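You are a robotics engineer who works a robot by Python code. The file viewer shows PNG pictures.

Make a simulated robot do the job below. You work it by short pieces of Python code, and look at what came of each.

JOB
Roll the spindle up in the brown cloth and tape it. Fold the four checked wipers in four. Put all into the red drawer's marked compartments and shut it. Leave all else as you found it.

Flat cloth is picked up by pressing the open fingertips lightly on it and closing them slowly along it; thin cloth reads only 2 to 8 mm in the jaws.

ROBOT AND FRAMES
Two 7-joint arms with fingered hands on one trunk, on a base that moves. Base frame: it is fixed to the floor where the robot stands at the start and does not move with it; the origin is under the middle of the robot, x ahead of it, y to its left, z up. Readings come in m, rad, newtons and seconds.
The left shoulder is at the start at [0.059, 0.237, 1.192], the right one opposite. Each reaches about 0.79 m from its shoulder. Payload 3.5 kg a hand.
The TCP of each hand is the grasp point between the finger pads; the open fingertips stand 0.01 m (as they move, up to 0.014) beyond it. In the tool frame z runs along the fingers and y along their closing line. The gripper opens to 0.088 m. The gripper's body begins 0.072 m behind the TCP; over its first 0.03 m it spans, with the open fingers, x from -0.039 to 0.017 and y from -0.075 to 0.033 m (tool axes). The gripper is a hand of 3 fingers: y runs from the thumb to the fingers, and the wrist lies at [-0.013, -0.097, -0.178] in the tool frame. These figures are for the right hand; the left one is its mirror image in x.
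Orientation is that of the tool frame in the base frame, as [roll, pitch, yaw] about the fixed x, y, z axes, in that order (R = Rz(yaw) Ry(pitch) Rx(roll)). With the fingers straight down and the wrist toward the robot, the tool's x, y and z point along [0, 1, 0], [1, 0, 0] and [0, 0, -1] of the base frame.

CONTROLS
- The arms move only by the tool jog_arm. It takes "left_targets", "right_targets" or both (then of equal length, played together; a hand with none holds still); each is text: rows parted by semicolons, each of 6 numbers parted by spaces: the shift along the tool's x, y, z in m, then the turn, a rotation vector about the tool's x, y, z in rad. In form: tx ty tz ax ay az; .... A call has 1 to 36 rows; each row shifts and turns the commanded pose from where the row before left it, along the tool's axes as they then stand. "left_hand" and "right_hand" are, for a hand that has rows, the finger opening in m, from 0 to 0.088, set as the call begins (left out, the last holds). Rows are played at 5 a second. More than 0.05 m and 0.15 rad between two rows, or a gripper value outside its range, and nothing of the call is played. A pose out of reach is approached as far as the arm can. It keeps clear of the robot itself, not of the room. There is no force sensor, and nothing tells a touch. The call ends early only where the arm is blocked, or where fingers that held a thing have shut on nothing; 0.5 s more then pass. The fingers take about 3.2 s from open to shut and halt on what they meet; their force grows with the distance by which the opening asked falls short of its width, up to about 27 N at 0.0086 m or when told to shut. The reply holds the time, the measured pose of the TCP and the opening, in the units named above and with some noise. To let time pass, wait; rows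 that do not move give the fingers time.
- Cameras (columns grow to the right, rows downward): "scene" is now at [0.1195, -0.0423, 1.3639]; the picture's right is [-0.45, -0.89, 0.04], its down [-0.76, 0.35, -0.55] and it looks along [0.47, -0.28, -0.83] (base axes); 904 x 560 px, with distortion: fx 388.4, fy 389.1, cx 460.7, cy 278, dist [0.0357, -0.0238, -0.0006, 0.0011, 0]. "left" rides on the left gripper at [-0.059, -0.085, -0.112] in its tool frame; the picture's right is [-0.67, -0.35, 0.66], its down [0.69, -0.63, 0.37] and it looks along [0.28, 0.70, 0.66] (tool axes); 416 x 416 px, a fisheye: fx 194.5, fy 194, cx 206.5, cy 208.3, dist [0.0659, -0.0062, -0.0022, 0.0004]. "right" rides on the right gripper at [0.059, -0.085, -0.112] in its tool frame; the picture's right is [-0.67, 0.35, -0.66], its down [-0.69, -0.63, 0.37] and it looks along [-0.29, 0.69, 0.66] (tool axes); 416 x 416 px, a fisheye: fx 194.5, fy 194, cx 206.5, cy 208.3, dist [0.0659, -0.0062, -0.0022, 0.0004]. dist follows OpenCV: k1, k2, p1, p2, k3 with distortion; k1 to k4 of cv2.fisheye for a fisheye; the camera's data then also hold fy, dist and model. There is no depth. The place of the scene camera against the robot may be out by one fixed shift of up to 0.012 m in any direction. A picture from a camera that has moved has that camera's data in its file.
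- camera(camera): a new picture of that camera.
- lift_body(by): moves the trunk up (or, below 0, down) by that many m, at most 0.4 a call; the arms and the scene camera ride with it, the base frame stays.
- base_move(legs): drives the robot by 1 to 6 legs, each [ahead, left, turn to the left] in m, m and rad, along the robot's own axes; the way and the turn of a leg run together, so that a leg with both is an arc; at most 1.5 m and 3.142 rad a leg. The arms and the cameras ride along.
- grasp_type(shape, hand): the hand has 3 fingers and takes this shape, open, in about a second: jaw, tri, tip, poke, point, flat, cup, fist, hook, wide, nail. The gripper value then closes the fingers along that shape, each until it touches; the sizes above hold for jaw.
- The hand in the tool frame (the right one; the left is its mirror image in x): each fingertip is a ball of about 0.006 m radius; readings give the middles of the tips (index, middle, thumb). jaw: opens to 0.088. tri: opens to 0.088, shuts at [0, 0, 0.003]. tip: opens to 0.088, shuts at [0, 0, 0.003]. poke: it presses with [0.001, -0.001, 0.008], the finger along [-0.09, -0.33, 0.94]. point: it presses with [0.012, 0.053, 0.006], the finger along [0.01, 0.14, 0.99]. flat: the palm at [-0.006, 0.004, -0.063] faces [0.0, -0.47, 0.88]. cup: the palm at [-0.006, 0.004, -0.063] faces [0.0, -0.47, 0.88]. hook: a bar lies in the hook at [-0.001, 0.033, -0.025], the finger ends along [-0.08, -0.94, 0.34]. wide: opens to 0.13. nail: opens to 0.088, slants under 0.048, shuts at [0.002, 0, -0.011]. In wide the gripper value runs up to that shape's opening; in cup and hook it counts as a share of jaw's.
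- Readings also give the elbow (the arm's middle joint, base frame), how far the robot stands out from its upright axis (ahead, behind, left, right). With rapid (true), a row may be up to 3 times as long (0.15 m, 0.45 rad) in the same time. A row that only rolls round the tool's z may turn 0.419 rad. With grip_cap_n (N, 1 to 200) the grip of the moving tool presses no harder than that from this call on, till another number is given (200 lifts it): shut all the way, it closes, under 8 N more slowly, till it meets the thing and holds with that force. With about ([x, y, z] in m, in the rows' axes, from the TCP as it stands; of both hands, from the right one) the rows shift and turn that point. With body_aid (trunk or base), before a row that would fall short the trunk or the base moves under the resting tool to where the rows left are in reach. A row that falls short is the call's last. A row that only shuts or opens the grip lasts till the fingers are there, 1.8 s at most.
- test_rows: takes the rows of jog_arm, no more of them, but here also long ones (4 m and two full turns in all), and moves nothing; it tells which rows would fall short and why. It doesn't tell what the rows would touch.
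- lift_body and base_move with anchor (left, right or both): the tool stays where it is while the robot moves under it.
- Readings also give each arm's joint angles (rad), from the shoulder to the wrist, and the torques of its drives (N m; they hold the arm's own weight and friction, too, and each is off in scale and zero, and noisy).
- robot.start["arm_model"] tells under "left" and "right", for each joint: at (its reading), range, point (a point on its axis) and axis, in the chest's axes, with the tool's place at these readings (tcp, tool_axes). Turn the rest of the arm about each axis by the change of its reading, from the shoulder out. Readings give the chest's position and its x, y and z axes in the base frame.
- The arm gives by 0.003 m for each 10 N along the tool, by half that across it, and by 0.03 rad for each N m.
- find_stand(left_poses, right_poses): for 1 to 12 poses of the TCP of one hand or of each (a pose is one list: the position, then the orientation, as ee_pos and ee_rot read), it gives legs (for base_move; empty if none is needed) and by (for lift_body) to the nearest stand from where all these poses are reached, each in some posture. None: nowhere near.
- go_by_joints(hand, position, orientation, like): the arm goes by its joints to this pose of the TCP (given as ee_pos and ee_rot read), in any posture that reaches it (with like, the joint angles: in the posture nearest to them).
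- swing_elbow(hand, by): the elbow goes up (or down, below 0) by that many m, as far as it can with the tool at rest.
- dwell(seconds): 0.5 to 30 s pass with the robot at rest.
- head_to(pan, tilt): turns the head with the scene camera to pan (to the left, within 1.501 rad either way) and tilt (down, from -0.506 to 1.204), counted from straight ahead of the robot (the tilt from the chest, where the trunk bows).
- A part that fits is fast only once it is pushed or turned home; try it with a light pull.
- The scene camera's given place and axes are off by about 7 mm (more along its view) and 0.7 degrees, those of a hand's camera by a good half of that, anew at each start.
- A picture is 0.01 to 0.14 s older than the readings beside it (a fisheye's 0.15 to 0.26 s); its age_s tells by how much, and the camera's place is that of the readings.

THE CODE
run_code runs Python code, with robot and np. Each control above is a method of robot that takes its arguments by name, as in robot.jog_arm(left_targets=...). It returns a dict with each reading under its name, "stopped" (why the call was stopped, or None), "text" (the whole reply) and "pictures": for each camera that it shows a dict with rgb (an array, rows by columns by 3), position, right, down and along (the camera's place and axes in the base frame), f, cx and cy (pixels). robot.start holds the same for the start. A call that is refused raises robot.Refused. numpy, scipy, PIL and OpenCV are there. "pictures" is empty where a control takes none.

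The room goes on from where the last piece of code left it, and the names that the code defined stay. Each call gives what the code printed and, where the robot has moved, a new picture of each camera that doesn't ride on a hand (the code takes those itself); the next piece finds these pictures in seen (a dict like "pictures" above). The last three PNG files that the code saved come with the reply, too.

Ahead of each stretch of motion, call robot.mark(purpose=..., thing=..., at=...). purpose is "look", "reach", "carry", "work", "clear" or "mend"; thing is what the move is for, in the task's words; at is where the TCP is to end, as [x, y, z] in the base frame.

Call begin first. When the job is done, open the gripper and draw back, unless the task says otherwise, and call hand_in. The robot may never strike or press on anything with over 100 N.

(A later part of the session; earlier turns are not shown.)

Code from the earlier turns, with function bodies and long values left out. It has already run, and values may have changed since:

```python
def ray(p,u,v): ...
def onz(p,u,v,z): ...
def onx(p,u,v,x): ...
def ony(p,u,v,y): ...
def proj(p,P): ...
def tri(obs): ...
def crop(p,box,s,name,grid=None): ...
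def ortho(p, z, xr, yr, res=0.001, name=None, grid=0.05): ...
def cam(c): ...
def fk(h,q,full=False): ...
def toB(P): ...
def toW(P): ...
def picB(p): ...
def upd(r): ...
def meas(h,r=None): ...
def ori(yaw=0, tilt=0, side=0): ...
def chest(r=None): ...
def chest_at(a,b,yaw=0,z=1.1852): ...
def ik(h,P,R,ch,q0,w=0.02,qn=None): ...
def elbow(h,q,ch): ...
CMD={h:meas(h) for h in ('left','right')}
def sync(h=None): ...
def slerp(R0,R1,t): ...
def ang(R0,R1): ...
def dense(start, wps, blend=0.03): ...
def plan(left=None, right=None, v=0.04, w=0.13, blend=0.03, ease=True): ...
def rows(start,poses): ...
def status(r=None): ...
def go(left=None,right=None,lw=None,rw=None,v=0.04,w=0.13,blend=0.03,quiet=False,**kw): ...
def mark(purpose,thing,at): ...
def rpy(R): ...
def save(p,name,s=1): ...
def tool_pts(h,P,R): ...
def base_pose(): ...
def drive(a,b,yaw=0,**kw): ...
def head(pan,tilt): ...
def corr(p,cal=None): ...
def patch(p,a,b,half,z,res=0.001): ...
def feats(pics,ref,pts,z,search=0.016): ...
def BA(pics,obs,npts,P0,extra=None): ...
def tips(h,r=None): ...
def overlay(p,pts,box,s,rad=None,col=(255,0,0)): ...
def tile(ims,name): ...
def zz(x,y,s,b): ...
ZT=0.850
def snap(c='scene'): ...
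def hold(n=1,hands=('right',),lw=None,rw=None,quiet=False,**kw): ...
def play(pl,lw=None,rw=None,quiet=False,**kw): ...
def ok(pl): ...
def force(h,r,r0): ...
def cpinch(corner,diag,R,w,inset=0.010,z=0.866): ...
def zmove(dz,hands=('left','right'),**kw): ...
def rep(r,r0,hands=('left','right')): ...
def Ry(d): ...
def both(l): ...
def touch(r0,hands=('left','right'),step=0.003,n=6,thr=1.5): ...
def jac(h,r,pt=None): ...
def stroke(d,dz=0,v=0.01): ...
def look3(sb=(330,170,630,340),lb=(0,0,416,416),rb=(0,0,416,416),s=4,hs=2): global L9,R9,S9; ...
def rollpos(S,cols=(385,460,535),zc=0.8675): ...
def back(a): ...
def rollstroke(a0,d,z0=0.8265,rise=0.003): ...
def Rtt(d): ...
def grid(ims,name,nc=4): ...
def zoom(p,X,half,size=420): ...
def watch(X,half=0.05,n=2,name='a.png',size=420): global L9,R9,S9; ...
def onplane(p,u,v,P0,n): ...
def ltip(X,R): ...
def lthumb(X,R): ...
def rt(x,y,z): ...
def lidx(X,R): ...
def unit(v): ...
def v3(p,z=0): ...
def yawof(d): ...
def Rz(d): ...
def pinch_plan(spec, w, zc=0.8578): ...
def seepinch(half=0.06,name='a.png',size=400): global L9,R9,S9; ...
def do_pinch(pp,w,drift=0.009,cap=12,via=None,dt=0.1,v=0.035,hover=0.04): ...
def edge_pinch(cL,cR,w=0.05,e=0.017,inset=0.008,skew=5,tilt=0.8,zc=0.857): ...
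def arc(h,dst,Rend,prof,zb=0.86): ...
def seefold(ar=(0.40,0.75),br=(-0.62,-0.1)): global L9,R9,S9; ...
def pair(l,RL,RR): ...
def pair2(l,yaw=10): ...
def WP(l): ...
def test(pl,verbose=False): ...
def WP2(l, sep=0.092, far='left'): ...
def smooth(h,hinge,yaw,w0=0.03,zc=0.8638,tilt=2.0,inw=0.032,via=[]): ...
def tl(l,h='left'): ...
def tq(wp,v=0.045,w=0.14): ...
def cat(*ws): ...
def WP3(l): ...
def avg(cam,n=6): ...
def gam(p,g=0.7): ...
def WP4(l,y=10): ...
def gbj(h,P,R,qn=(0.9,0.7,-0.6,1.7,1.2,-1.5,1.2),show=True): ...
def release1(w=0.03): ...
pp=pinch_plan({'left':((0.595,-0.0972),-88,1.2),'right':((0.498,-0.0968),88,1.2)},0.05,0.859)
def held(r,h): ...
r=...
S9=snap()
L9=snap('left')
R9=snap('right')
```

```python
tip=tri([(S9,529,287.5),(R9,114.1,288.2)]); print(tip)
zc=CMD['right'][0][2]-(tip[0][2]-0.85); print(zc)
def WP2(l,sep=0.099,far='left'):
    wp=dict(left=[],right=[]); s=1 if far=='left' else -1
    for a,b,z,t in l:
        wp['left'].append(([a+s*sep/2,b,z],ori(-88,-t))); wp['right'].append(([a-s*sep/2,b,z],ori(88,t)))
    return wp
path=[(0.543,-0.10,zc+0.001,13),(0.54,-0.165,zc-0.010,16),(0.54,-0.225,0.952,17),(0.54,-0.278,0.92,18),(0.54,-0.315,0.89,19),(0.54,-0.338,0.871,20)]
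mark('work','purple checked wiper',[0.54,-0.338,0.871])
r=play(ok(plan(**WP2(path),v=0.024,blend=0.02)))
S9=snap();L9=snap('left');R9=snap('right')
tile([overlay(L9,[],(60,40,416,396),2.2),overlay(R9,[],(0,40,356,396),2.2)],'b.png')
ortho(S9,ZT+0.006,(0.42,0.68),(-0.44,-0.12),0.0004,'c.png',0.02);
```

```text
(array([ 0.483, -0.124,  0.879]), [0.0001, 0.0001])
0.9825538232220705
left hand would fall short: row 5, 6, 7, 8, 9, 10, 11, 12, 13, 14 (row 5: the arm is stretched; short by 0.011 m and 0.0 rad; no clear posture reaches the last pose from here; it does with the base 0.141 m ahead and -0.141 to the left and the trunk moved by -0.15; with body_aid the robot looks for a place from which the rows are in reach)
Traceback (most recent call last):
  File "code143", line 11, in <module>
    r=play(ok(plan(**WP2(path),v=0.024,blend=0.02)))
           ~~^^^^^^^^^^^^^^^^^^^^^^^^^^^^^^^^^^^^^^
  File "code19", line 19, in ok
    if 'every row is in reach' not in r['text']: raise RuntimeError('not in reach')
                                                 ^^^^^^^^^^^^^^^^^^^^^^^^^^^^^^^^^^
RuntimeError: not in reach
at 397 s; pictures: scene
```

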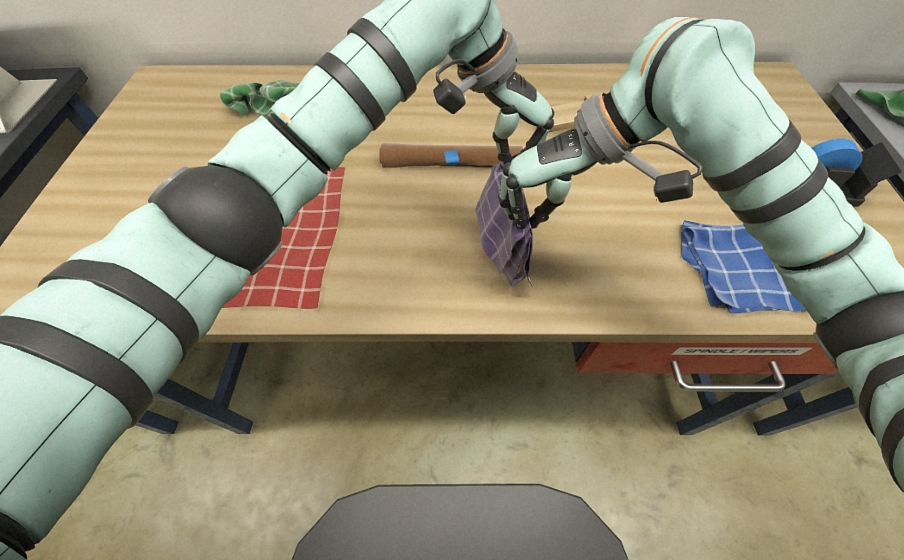

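```python
zc=0.982
path=[(0.543,-0.105,zc+0.002,-10),(0.54,-0.035,zc-0.010,-15),(0.54,0.025,0.952,-17),(0.54,0.078,0.92,-18),(0.54,0.115,0.89,-19),(0.54,0.138,0.871,-20)]
mark('work','purple checked wiper',[0.54,0.138,0.871])
r=play(ok(plan(**WP2(path),v=0.024,blend=0.02)))
S9=snap();L9=snap('left');R9=snap('right')
tile([overlay(L9,[],(60,40,416,396),2.2),overlay(R9,[],(0,40,356,396),2.2)],'b.png')
ortho(S9,ZT+0.006,(0.42,0.68),(-0.08,0.24),0.0004,'c.png',0.02);
```

```text
every row is in reach
left [0.588 0.14  0.872] dP [-1.3  2.4  0.5] dR 0.003 w 0.0 elb [0.309 0.332 0.992] q [0.747, 0.513, -0.225, 1.154, 2.112, -1.752, -0.782]
right [0.491 0.139 0.871] dP [0.3 0.5 0. ] dR 0.005 w 0.0 elb [ 0.365 -0.148  1.072] q [1.295, -0.068, -0.99, 0.991, 1.555, -1.616, 0.106]
base [ 0.053 -0.018] -0.3 chest [ 0.054 -0.017  1.184] t 401.3 stopped None
at 401 s; pictures: scene, b.png, c.png
```

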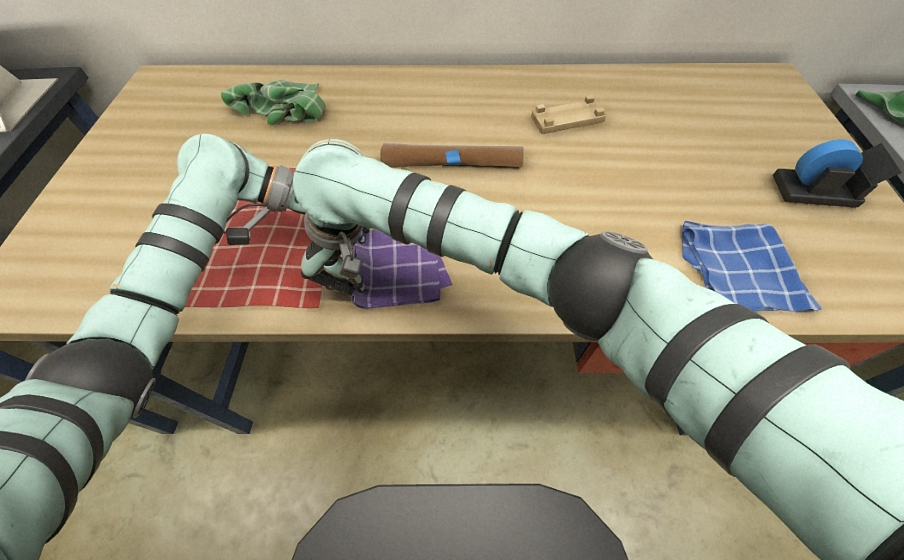

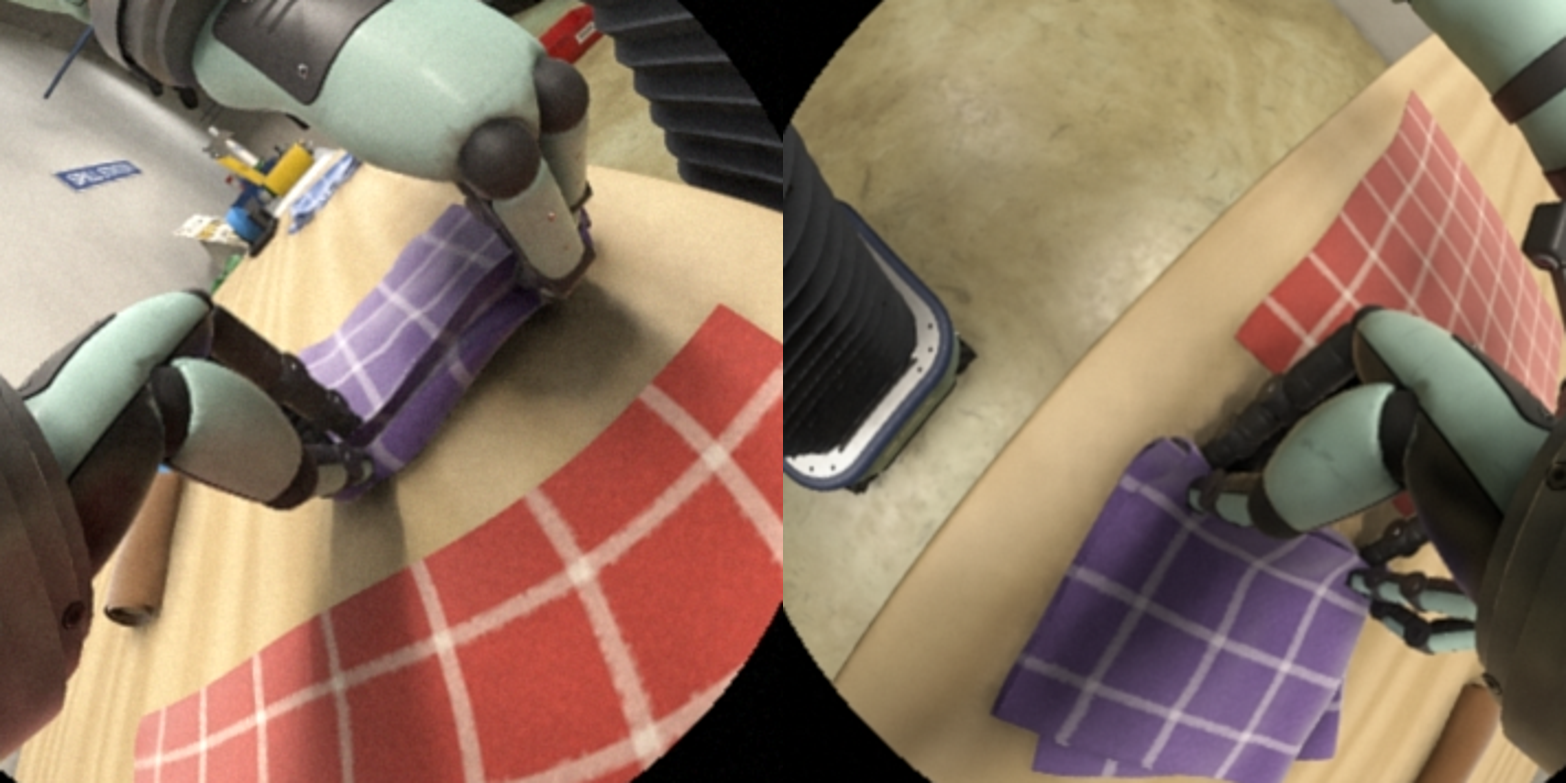

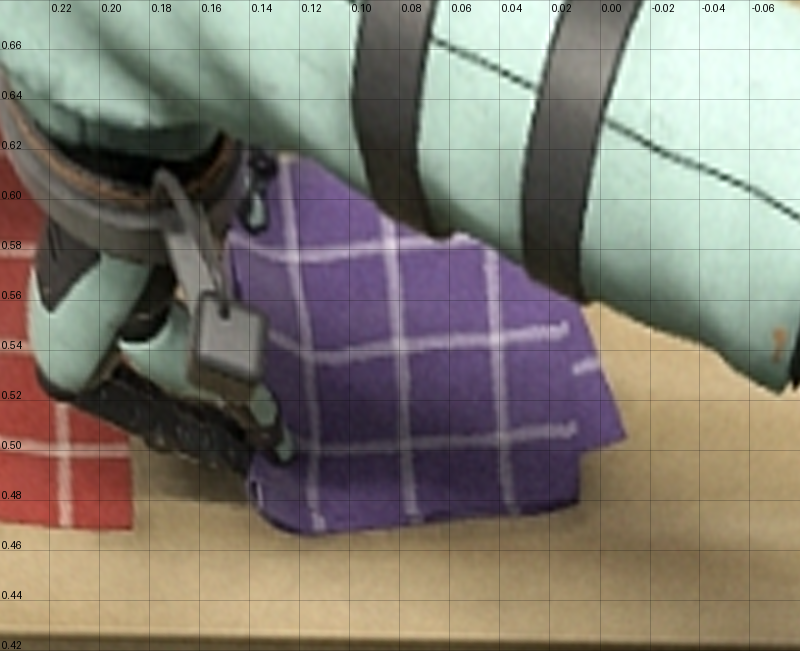

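```python
def release2(sgn,w=0.03):
    pl={h:[(CMD[h][0]+[0,sgn*0.004*i,0.001*i],CMD[h][1]) for i in range(1,7)] for h in ('left','right')}
    play(pl,lw=w,rw=w,quiet=True)
mark('clear','purple checked wiper',[0.56,0.0,0.96])
release2(+1)
r=play(ok(plan(left=[(CMD['left'][0]+[0,0.006,0.04],CMD['left'][1]),([0.60,0.17,0.96],ori(-50,2)),([0.60,0.12,0.96],ori(-5,1))],right=[(CMD['right'][0]+[0,0.006,0.04],CMD['right'][1]),([0.52,0.0,0.96],ori(50,-4)),([0.60,-0.16,0.96],ori(5,1))],v=[0.02,0.045,0.045],w=0.14)),lw=0.05,rw=0.05)
mark('reach','red checked wiper',[0.615,0.34,0.96])
drive(0.055,0.335,0)
S9=snap();L9=snap('left');R9=snap('right')
ortho(S9,ZT+0.002,(0.40,0.84),(-0.05,0.56),0.0005,'c.png',0.02);
```

```text
every row is in reach
left [0.599 0.12  0.96 ] dP [-0.9 -0.   0.4] dR 0.004 w 0.0493 elb [0.329 0.346 1.026] q [0.866, 0.625, -0.553, 1.847, 1.145, -1.906, 1.386]
right [ 0.6  -0.16  0.96] dP [-0.1 -0.1  0.3] dR 0.003 w 0.0482 elb [ 0.355 -0.43   1.163] q [1.302, 0.962, -1.206, 1.854, 1.248, -1.429, 1.607]
base [ 0.053 -0.018] -0.3 chest [ 0.054 -0.019  1.185] t 407.5 stopped None
left [0.6   0.477 0.96 ] dP [0. 0. 0.] dR 0.000 w 0.0493 elb [0.329 0.701 1.026] q [0.866, 0.625, -0.552, 1.847, 1.145, -1.906, 1.384]
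right [0.603 0.198 0.96 ] dP [0. 0. 0.] dR 0.000 w 0.0482 elb [ 0.359 -0.075  1.162] q [1.302, 0.96, -1.208, 1.852, 1.246, -1.429, 1.607]
base [0.055 0.335] 0.1 chest [0.056 0.335 1.185] t 410.2 stopped None
at 410 s; pictures: scene, c.png
```

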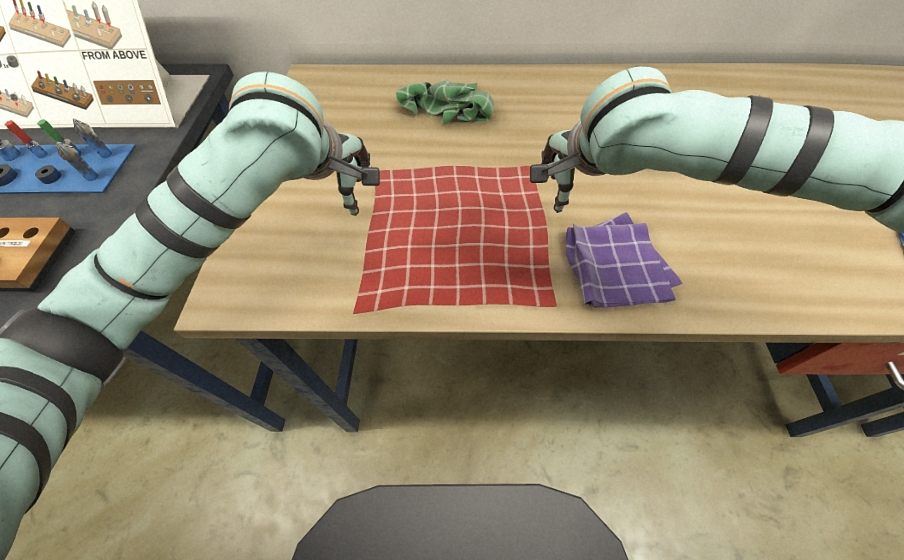

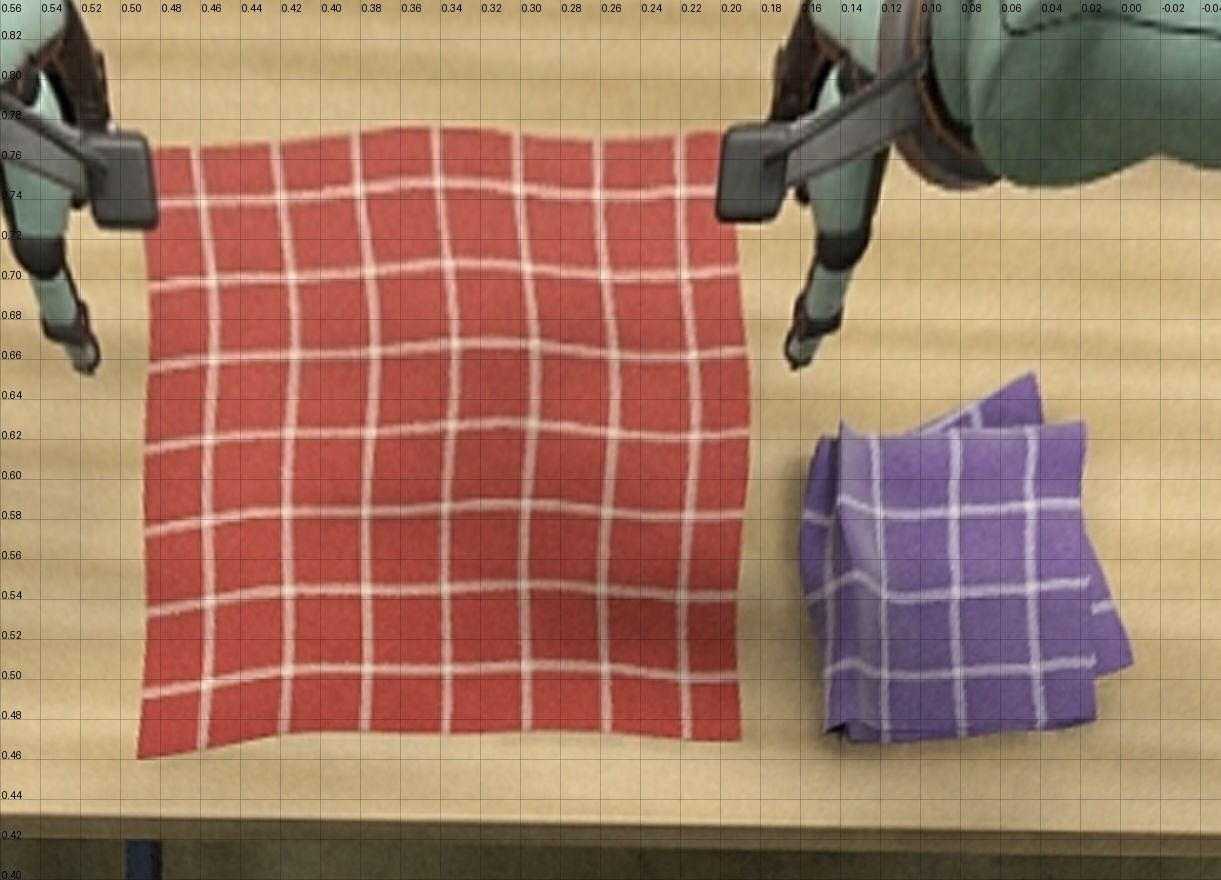

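```python
pp=pinch_plan({'left':((0.621,0.467),-4,1.2),'right':((0.625,0.209),4,1.2)},0.05,0.8578)
mark('reach','red checked wiper',[0.623,0.338,0.858])
r=do_pinch(pp,0.05,drift=0.0,hover=0.035)
print([round(held(r,h),4) for h in ('left','right')])
seepinch()
```

```text
every row is in reach
left cmd 0.8578 meas 0.8602 F [ 0.9 -0.2  4.4] dt [-3.38 -0.88 -1.66 -0.69  0.23 -0.28  0.01] [0.004 0.003 0.002]
right cmd 0.8578 meas 0.8606 F [-0.  -0.8  5.7] dt [-2.38 -1.58 -2.11 -0.19  0.46  0.04 -0.05] [0.003 0.004 0.002]
left [0.62  0.467 0.861] dP [-0.6  0.2  3.4] dR 0.006 w 0.0 elb [0.311 0.683 0.993] q [0.773, 0.539, -0.663, 1.63, 0.813, -1.539, 1.236]
right [0.625 0.21  0.862] dP [-0.1  0.8  3.7] dR 0.001 w 0.0008 elb [ 0.364 -0.042  1.099] q [1.154, 0.777, -1.255, 1.618, 0.96, -1.262, 1.585]
base [0.055 0.335] 0.1 chest [0.054 0.334 1.185] t 417.3 stopped None
left cmd 0.8578 meas 0.8612 F [-0.9  0.4  7.6] dt [-4.68 -0.09 -2.34 -1.42  0.3  -0.18  0.01] [0.001 0.003 0.002]
right cmd 0.8578 meas 0.8615 F [1.4 1.7 6.1] dt [-4.24  0.2  -2.8  -0.44  0.52 -0.38 -0.07] [0.001 0.002 0.002]
left [[-0.0058, -0.0056, 0.0009], [0.0092, 0.0006, 0.0032], [0.0001, -0.0101, 0.0017]]
right [[0.0043, -0.0047, 0.0006], [-0.01, -0.004, 0.0021], [0.0001, -0.016, 0.002]]
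[np.float64(0.0076), np.float64(0.0116)]
at 417 s; pictures: scene, a.png
```

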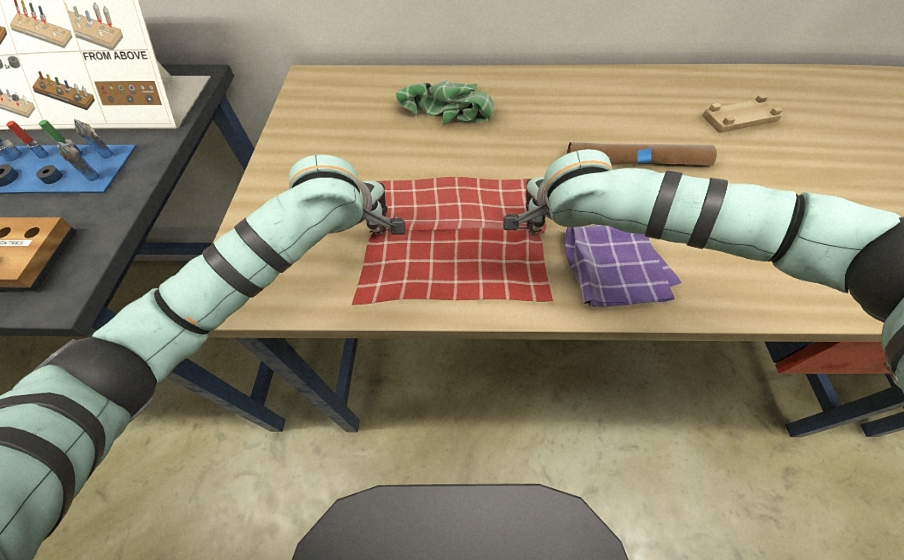

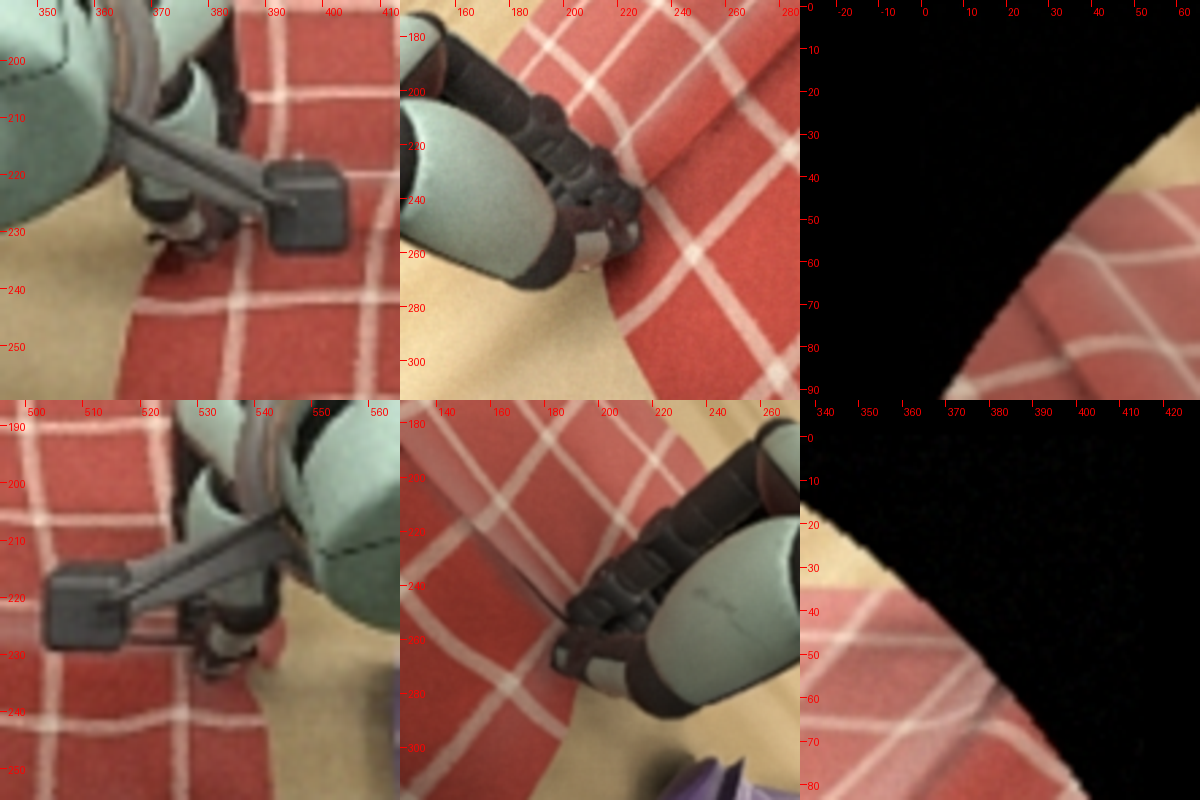

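```python
mark('work','red checked wiper',[0.623,0.338,0.89])
r=go(**{h:[(CMD[h][0]+[0,0,0.033],CMD[h][1])] for h in ('left','right')},v=0.012)
print(r['left_fingertips'],r['right_fingertips'])
seepinch()
```

```text
left [0.621 0.467 0.891] dP [ 0.1 -0.5  0.4] dR 0.004 w 0.0 elb [0.317 0.684 1.001] q [0.801, 0.55, -0.628, 1.684, 0.888, -1.642, 1.265]
right [0.625 0.209 0.891] dP [ 0.5 -0.   0.3] dR 0.001 w 0.0 elb [ 0.366 -0.048  1.118] q [1.203, 0.819, -1.248, 1.676, 1.035, -1.316, 1.602]
base [0.055 0.335] 0.1 chest [0.056 0.334 1.186] t 418.6 stopped None
[[-0.0058, -0.0056, 0.0009], [0.0092, 0.0006, 0.0032], [0.0001, -0.0088, 0.0021]] [[0.0042, -0.0033, 0.0013], [-0.0099, -0.0025, 0.0025], [0.0001, -0.016, 0.002]]
at 419 s; pictures: scene, a.png
```

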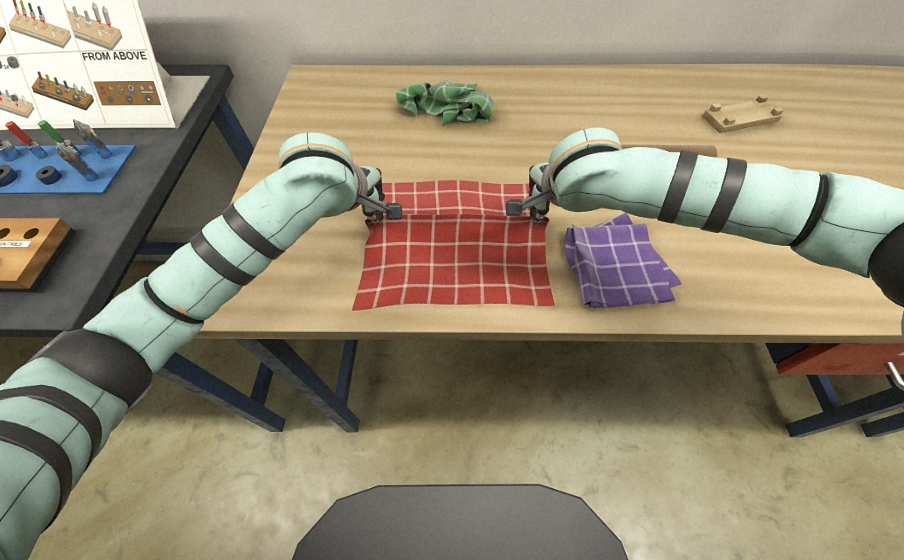

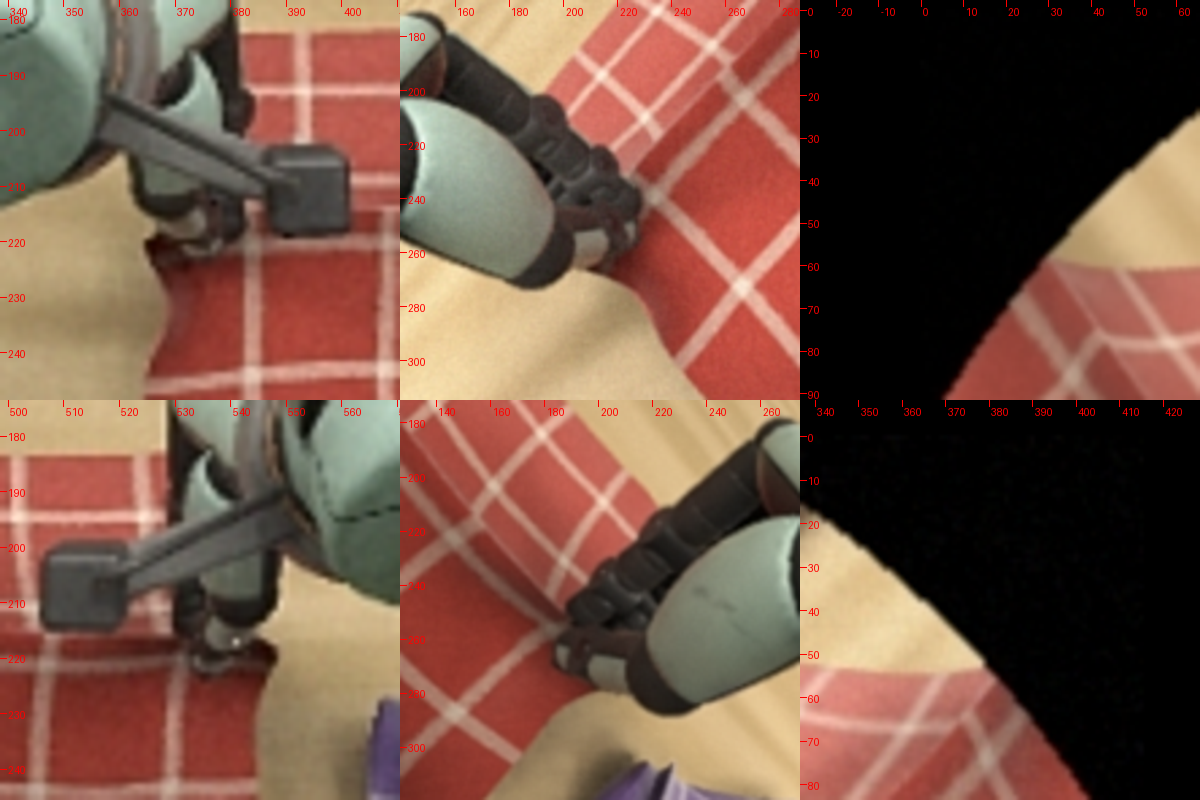

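```python
crop(S9,(340,160,570,320),6,'a.png',10)
tile([overlay(L9,[],(130,60,380,330),3),overlay(R9,[],(36,60,286,330),3)],'b.png')
for n,u,v in [('near',450,304),('far',450,181)]: print(n,onz(S9,u,v,0.852))
```

```text
near [0.476 0.347 0.852]
far [0.736 0.349 0.852]
at 419 s; pictures: a.png, b.png
```

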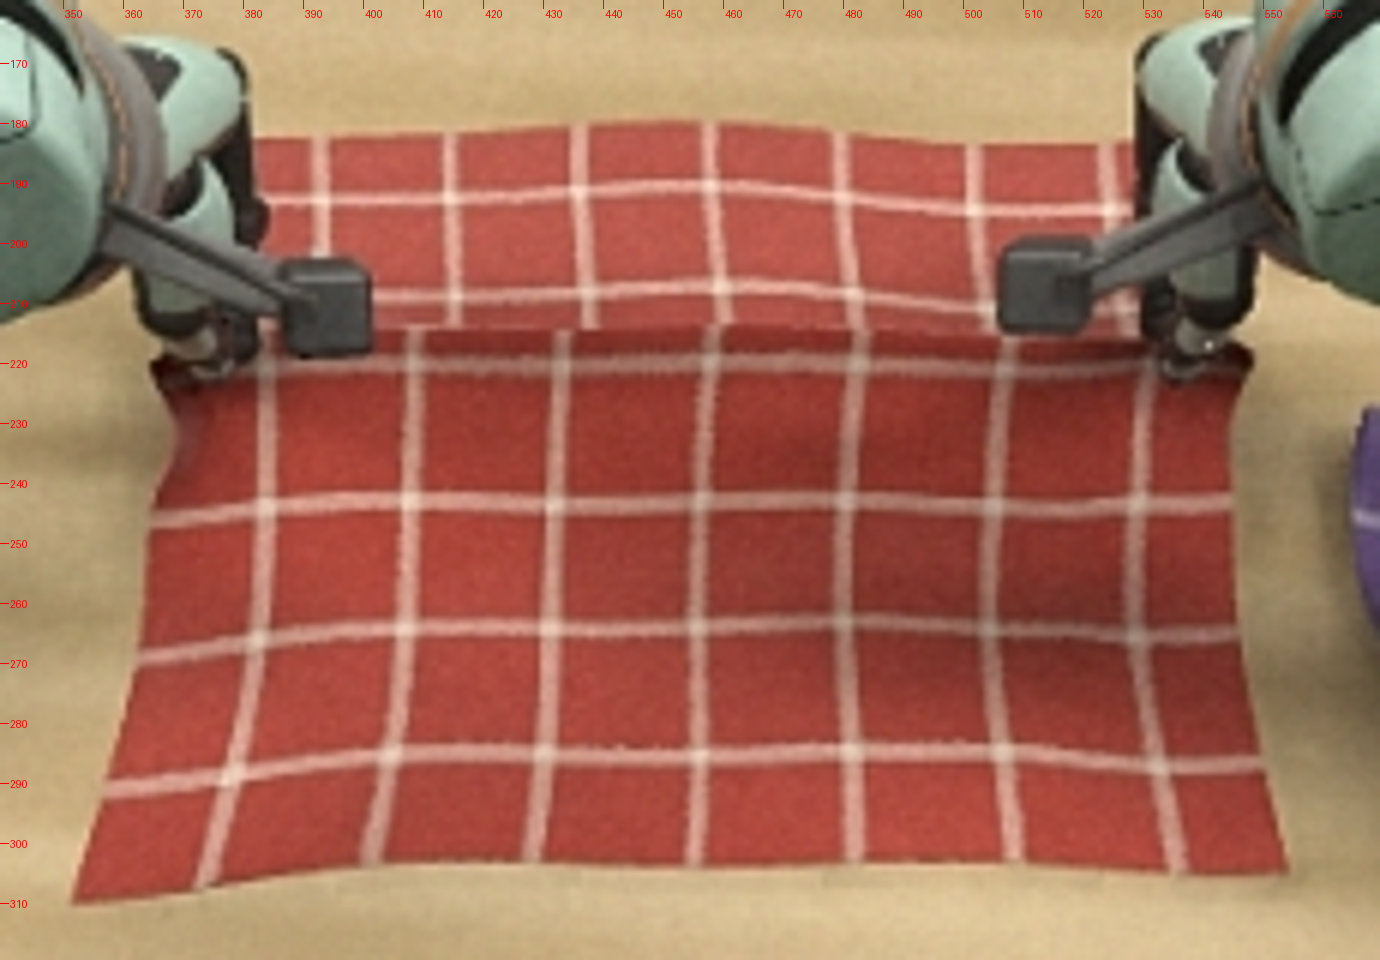

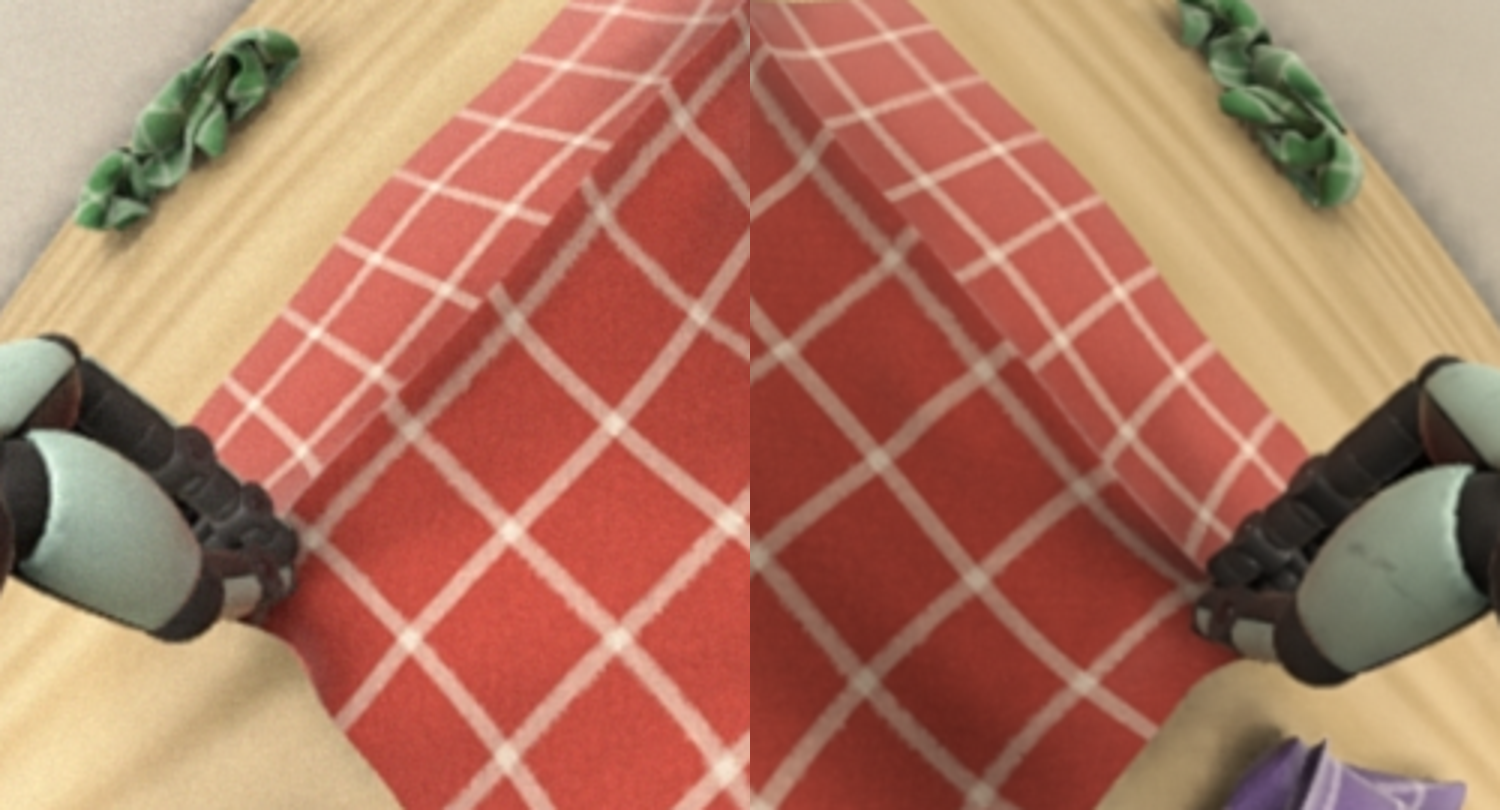

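```python
mark('work','red checked wiper',[0.60,0.405,0.867])
bL,bR=0.535,0.2755
wp={h:[(CMD[h][0]+[-0.015,0.005,0.11],CMD[h][1])] for h in ('left','right')}
wp2=WP4([(0.53,1.04,-8),(0.36,1.03,-24),(0.375,0.92,-26)],y=6)
for h in wp2: wp2[h][0][0][1]-=0.04
r=play(ok(plan(**cat(wp,wp2),v=[0.035,0.04,0.04,0.035])))
print([round(held(r,h),4) for h in ('left','right')])
S9=snap(); crop(S9,(240,280,560,450),4,'a.png',20)
if held(r,'right')>0.006 and held(r,'left')>0.004:
    r=play(ok(plan(**WP4([(0.405,0.885,-28),(0.445,0.870,-30),(0.612,0.867,-24)],y=6),v=[0.025,0.022,0.025],blend=0.015)))
seefold((0.40,0.68),(0.18,0.64))
```

```text
every row is in reach
left [0.375 0.535 0.92 ] dP [0.1 0.1 0.1] dR 0.002 w 0.0 elb [0.249 0.798 1.045] q [0.613, 0.984, -0.59, 2.391, 1.843, -2.269, 1.904]
right [0.375 0.276 0.92 ] dP [0.4 0.8 0. ] dR 0.007 w 0.0 elb [ 0.39 -0.02  1.17] q [1.435, 0.782, -1.429, 2.243, 1.71, -1.749, 2.231]
base [0.055 0.335] 0.1 chest [0.055 0.335 1.185] t 422.4 stopped None
[np.float64(0.0063), np.float64(0.0121)]
every row is in reach
left [0.612 0.535 0.867] dP [-0.5 -0.3  0.3] dR 0.004 w 0.0 elb [0.34  0.675 1.023] q [0.899, 0.531, -0.482, 1.314, 1.361, -1.96, 1.056]
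right [0.612 0.275 0.867] dP [ 0.  -0.5  0.2] dR 0.003 w 0.0 elb [0.403 0.051 1.122] q [1.358, 0.499, -1.276, 1.168, 1.635, -1.503, 1.307]
base [0.055 0.335] 0.1 chest [0.056 0.334 1.185] t 426.4 stopped None
at 426 s; pictures: scene, a.png, b.png, c.png
```

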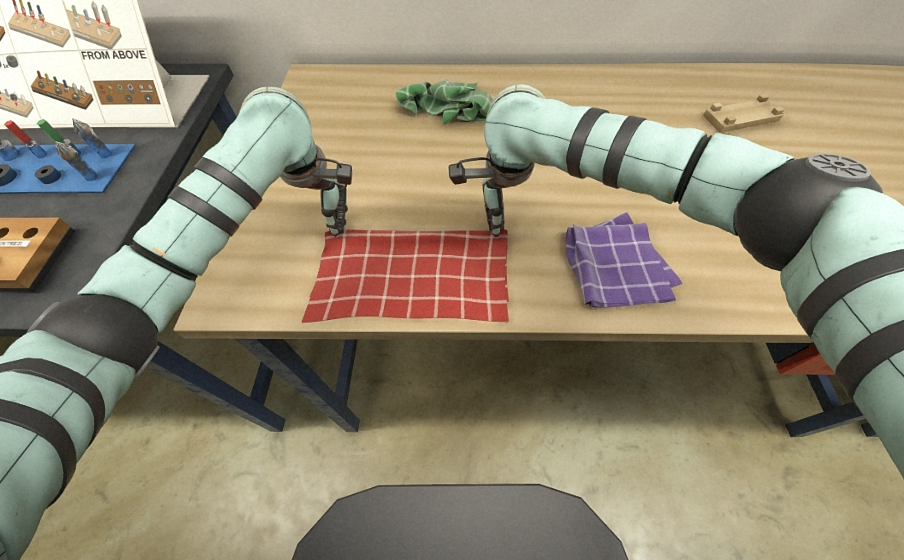

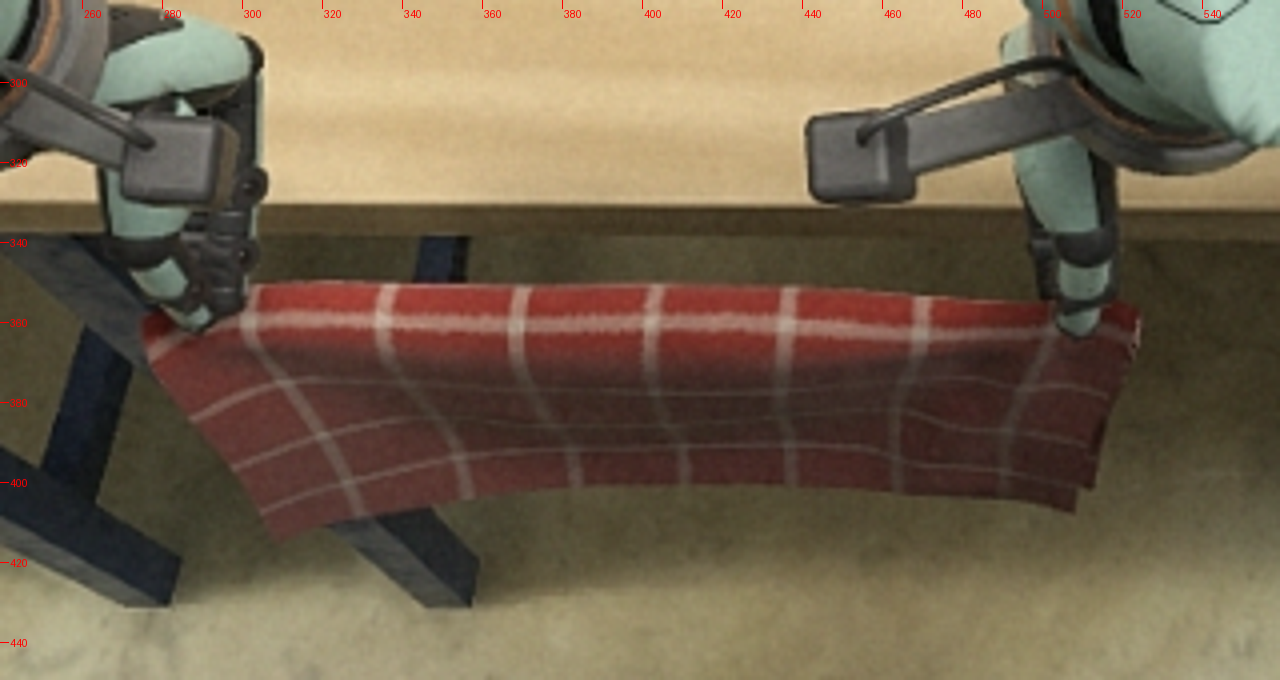

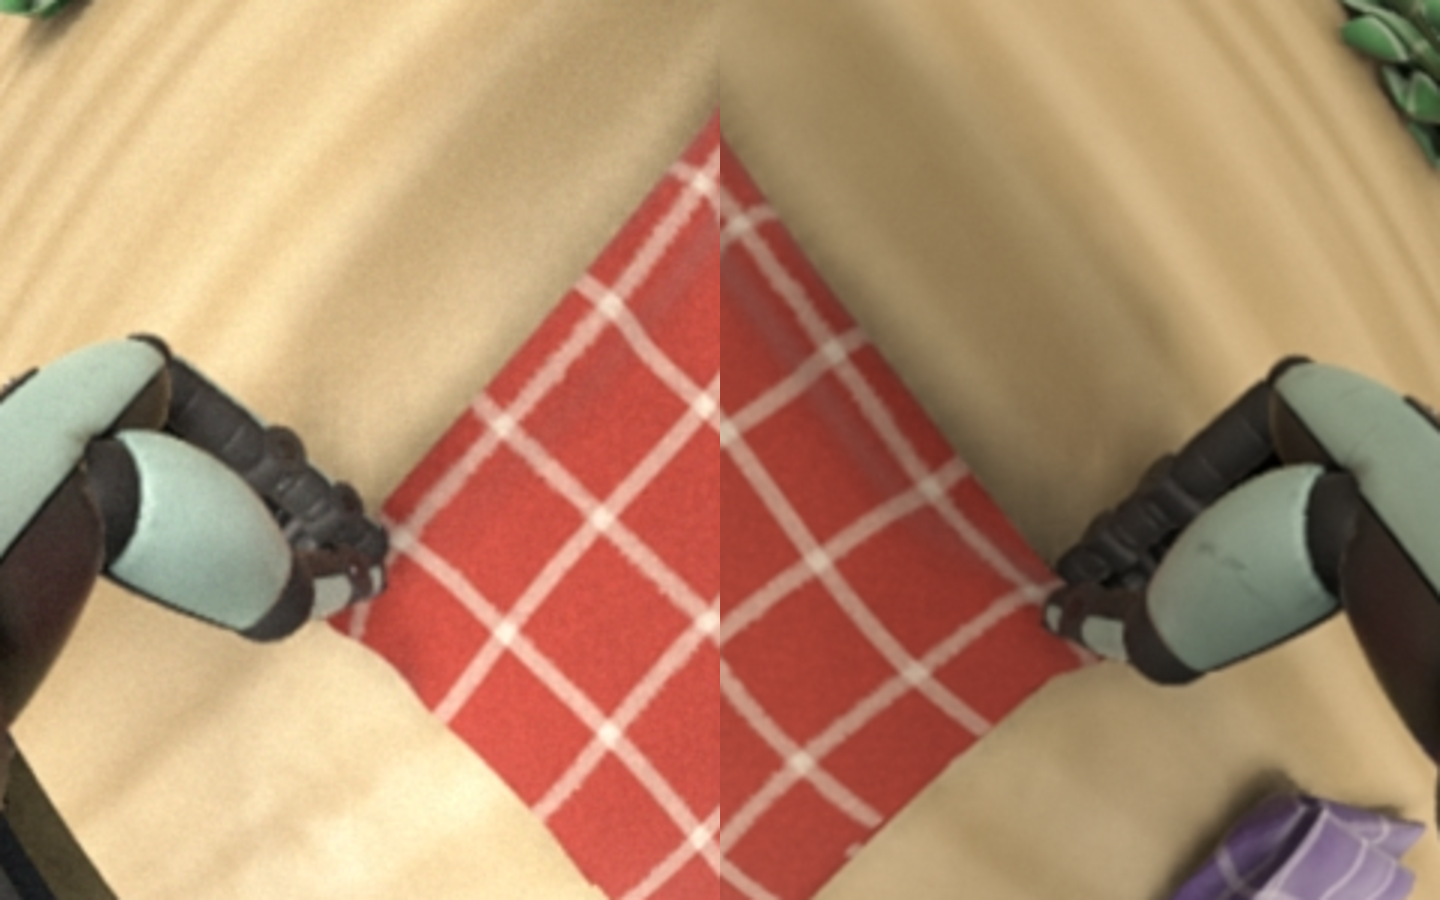

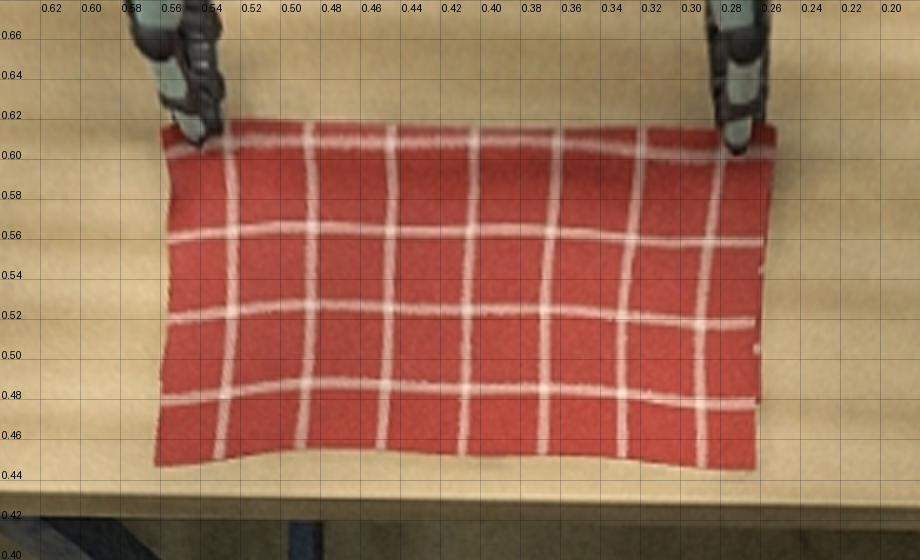

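```python
mark('clear','red checked wiper',[0.56,0.41,0.94])
pl={h:[(CMD[h][0]+[0.003*i,0,0.001*i],CMD[h][1]) for i in range(1,6)] for h in ('left','right')}
play(pl,lw=0.028,rw=0.028,quiet=True)
r=play(ok(plan(left=[(CMD['left'][0]+[0.004,0.002,0.035],CMD['left'][1]),([0.55,0.54,0.945],ori(-45,-5))],right=[(CMD['right'][0]+[0.004,-0.002,0.035],CMD['right'][1]),([0.61,0.29,0.945],ori(45,-5))],v=[0.02,0.035])),lw=0.044,rw=0.044)
seefold((0.40,0.68),(0.18,0.64))
```

```text
every row is in reach
left [0.55  0.54  0.946] dP [-0.4  0.4  1.1] dR 0.008 w 0.0426 elb [0.279 0.741 1.004] q [0.654, 0.705, -0.248, 1.862, 1.6, -1.868, 0.473]
right [0.611 0.29  0.946] dP [0.8 0.1 0.9] dR 0.000 w 0.0428 elb [ 0.389 -0.008  1.128] q [1.288, 0.689, -1.08, 1.51, 1.541, -1.26, 0.635]
base [0.055 0.335] 0.1 chest [0.056 0.334 1.185] t 430.1 stopped None
at 430 s; pictures: scene, b.png, c.png
```

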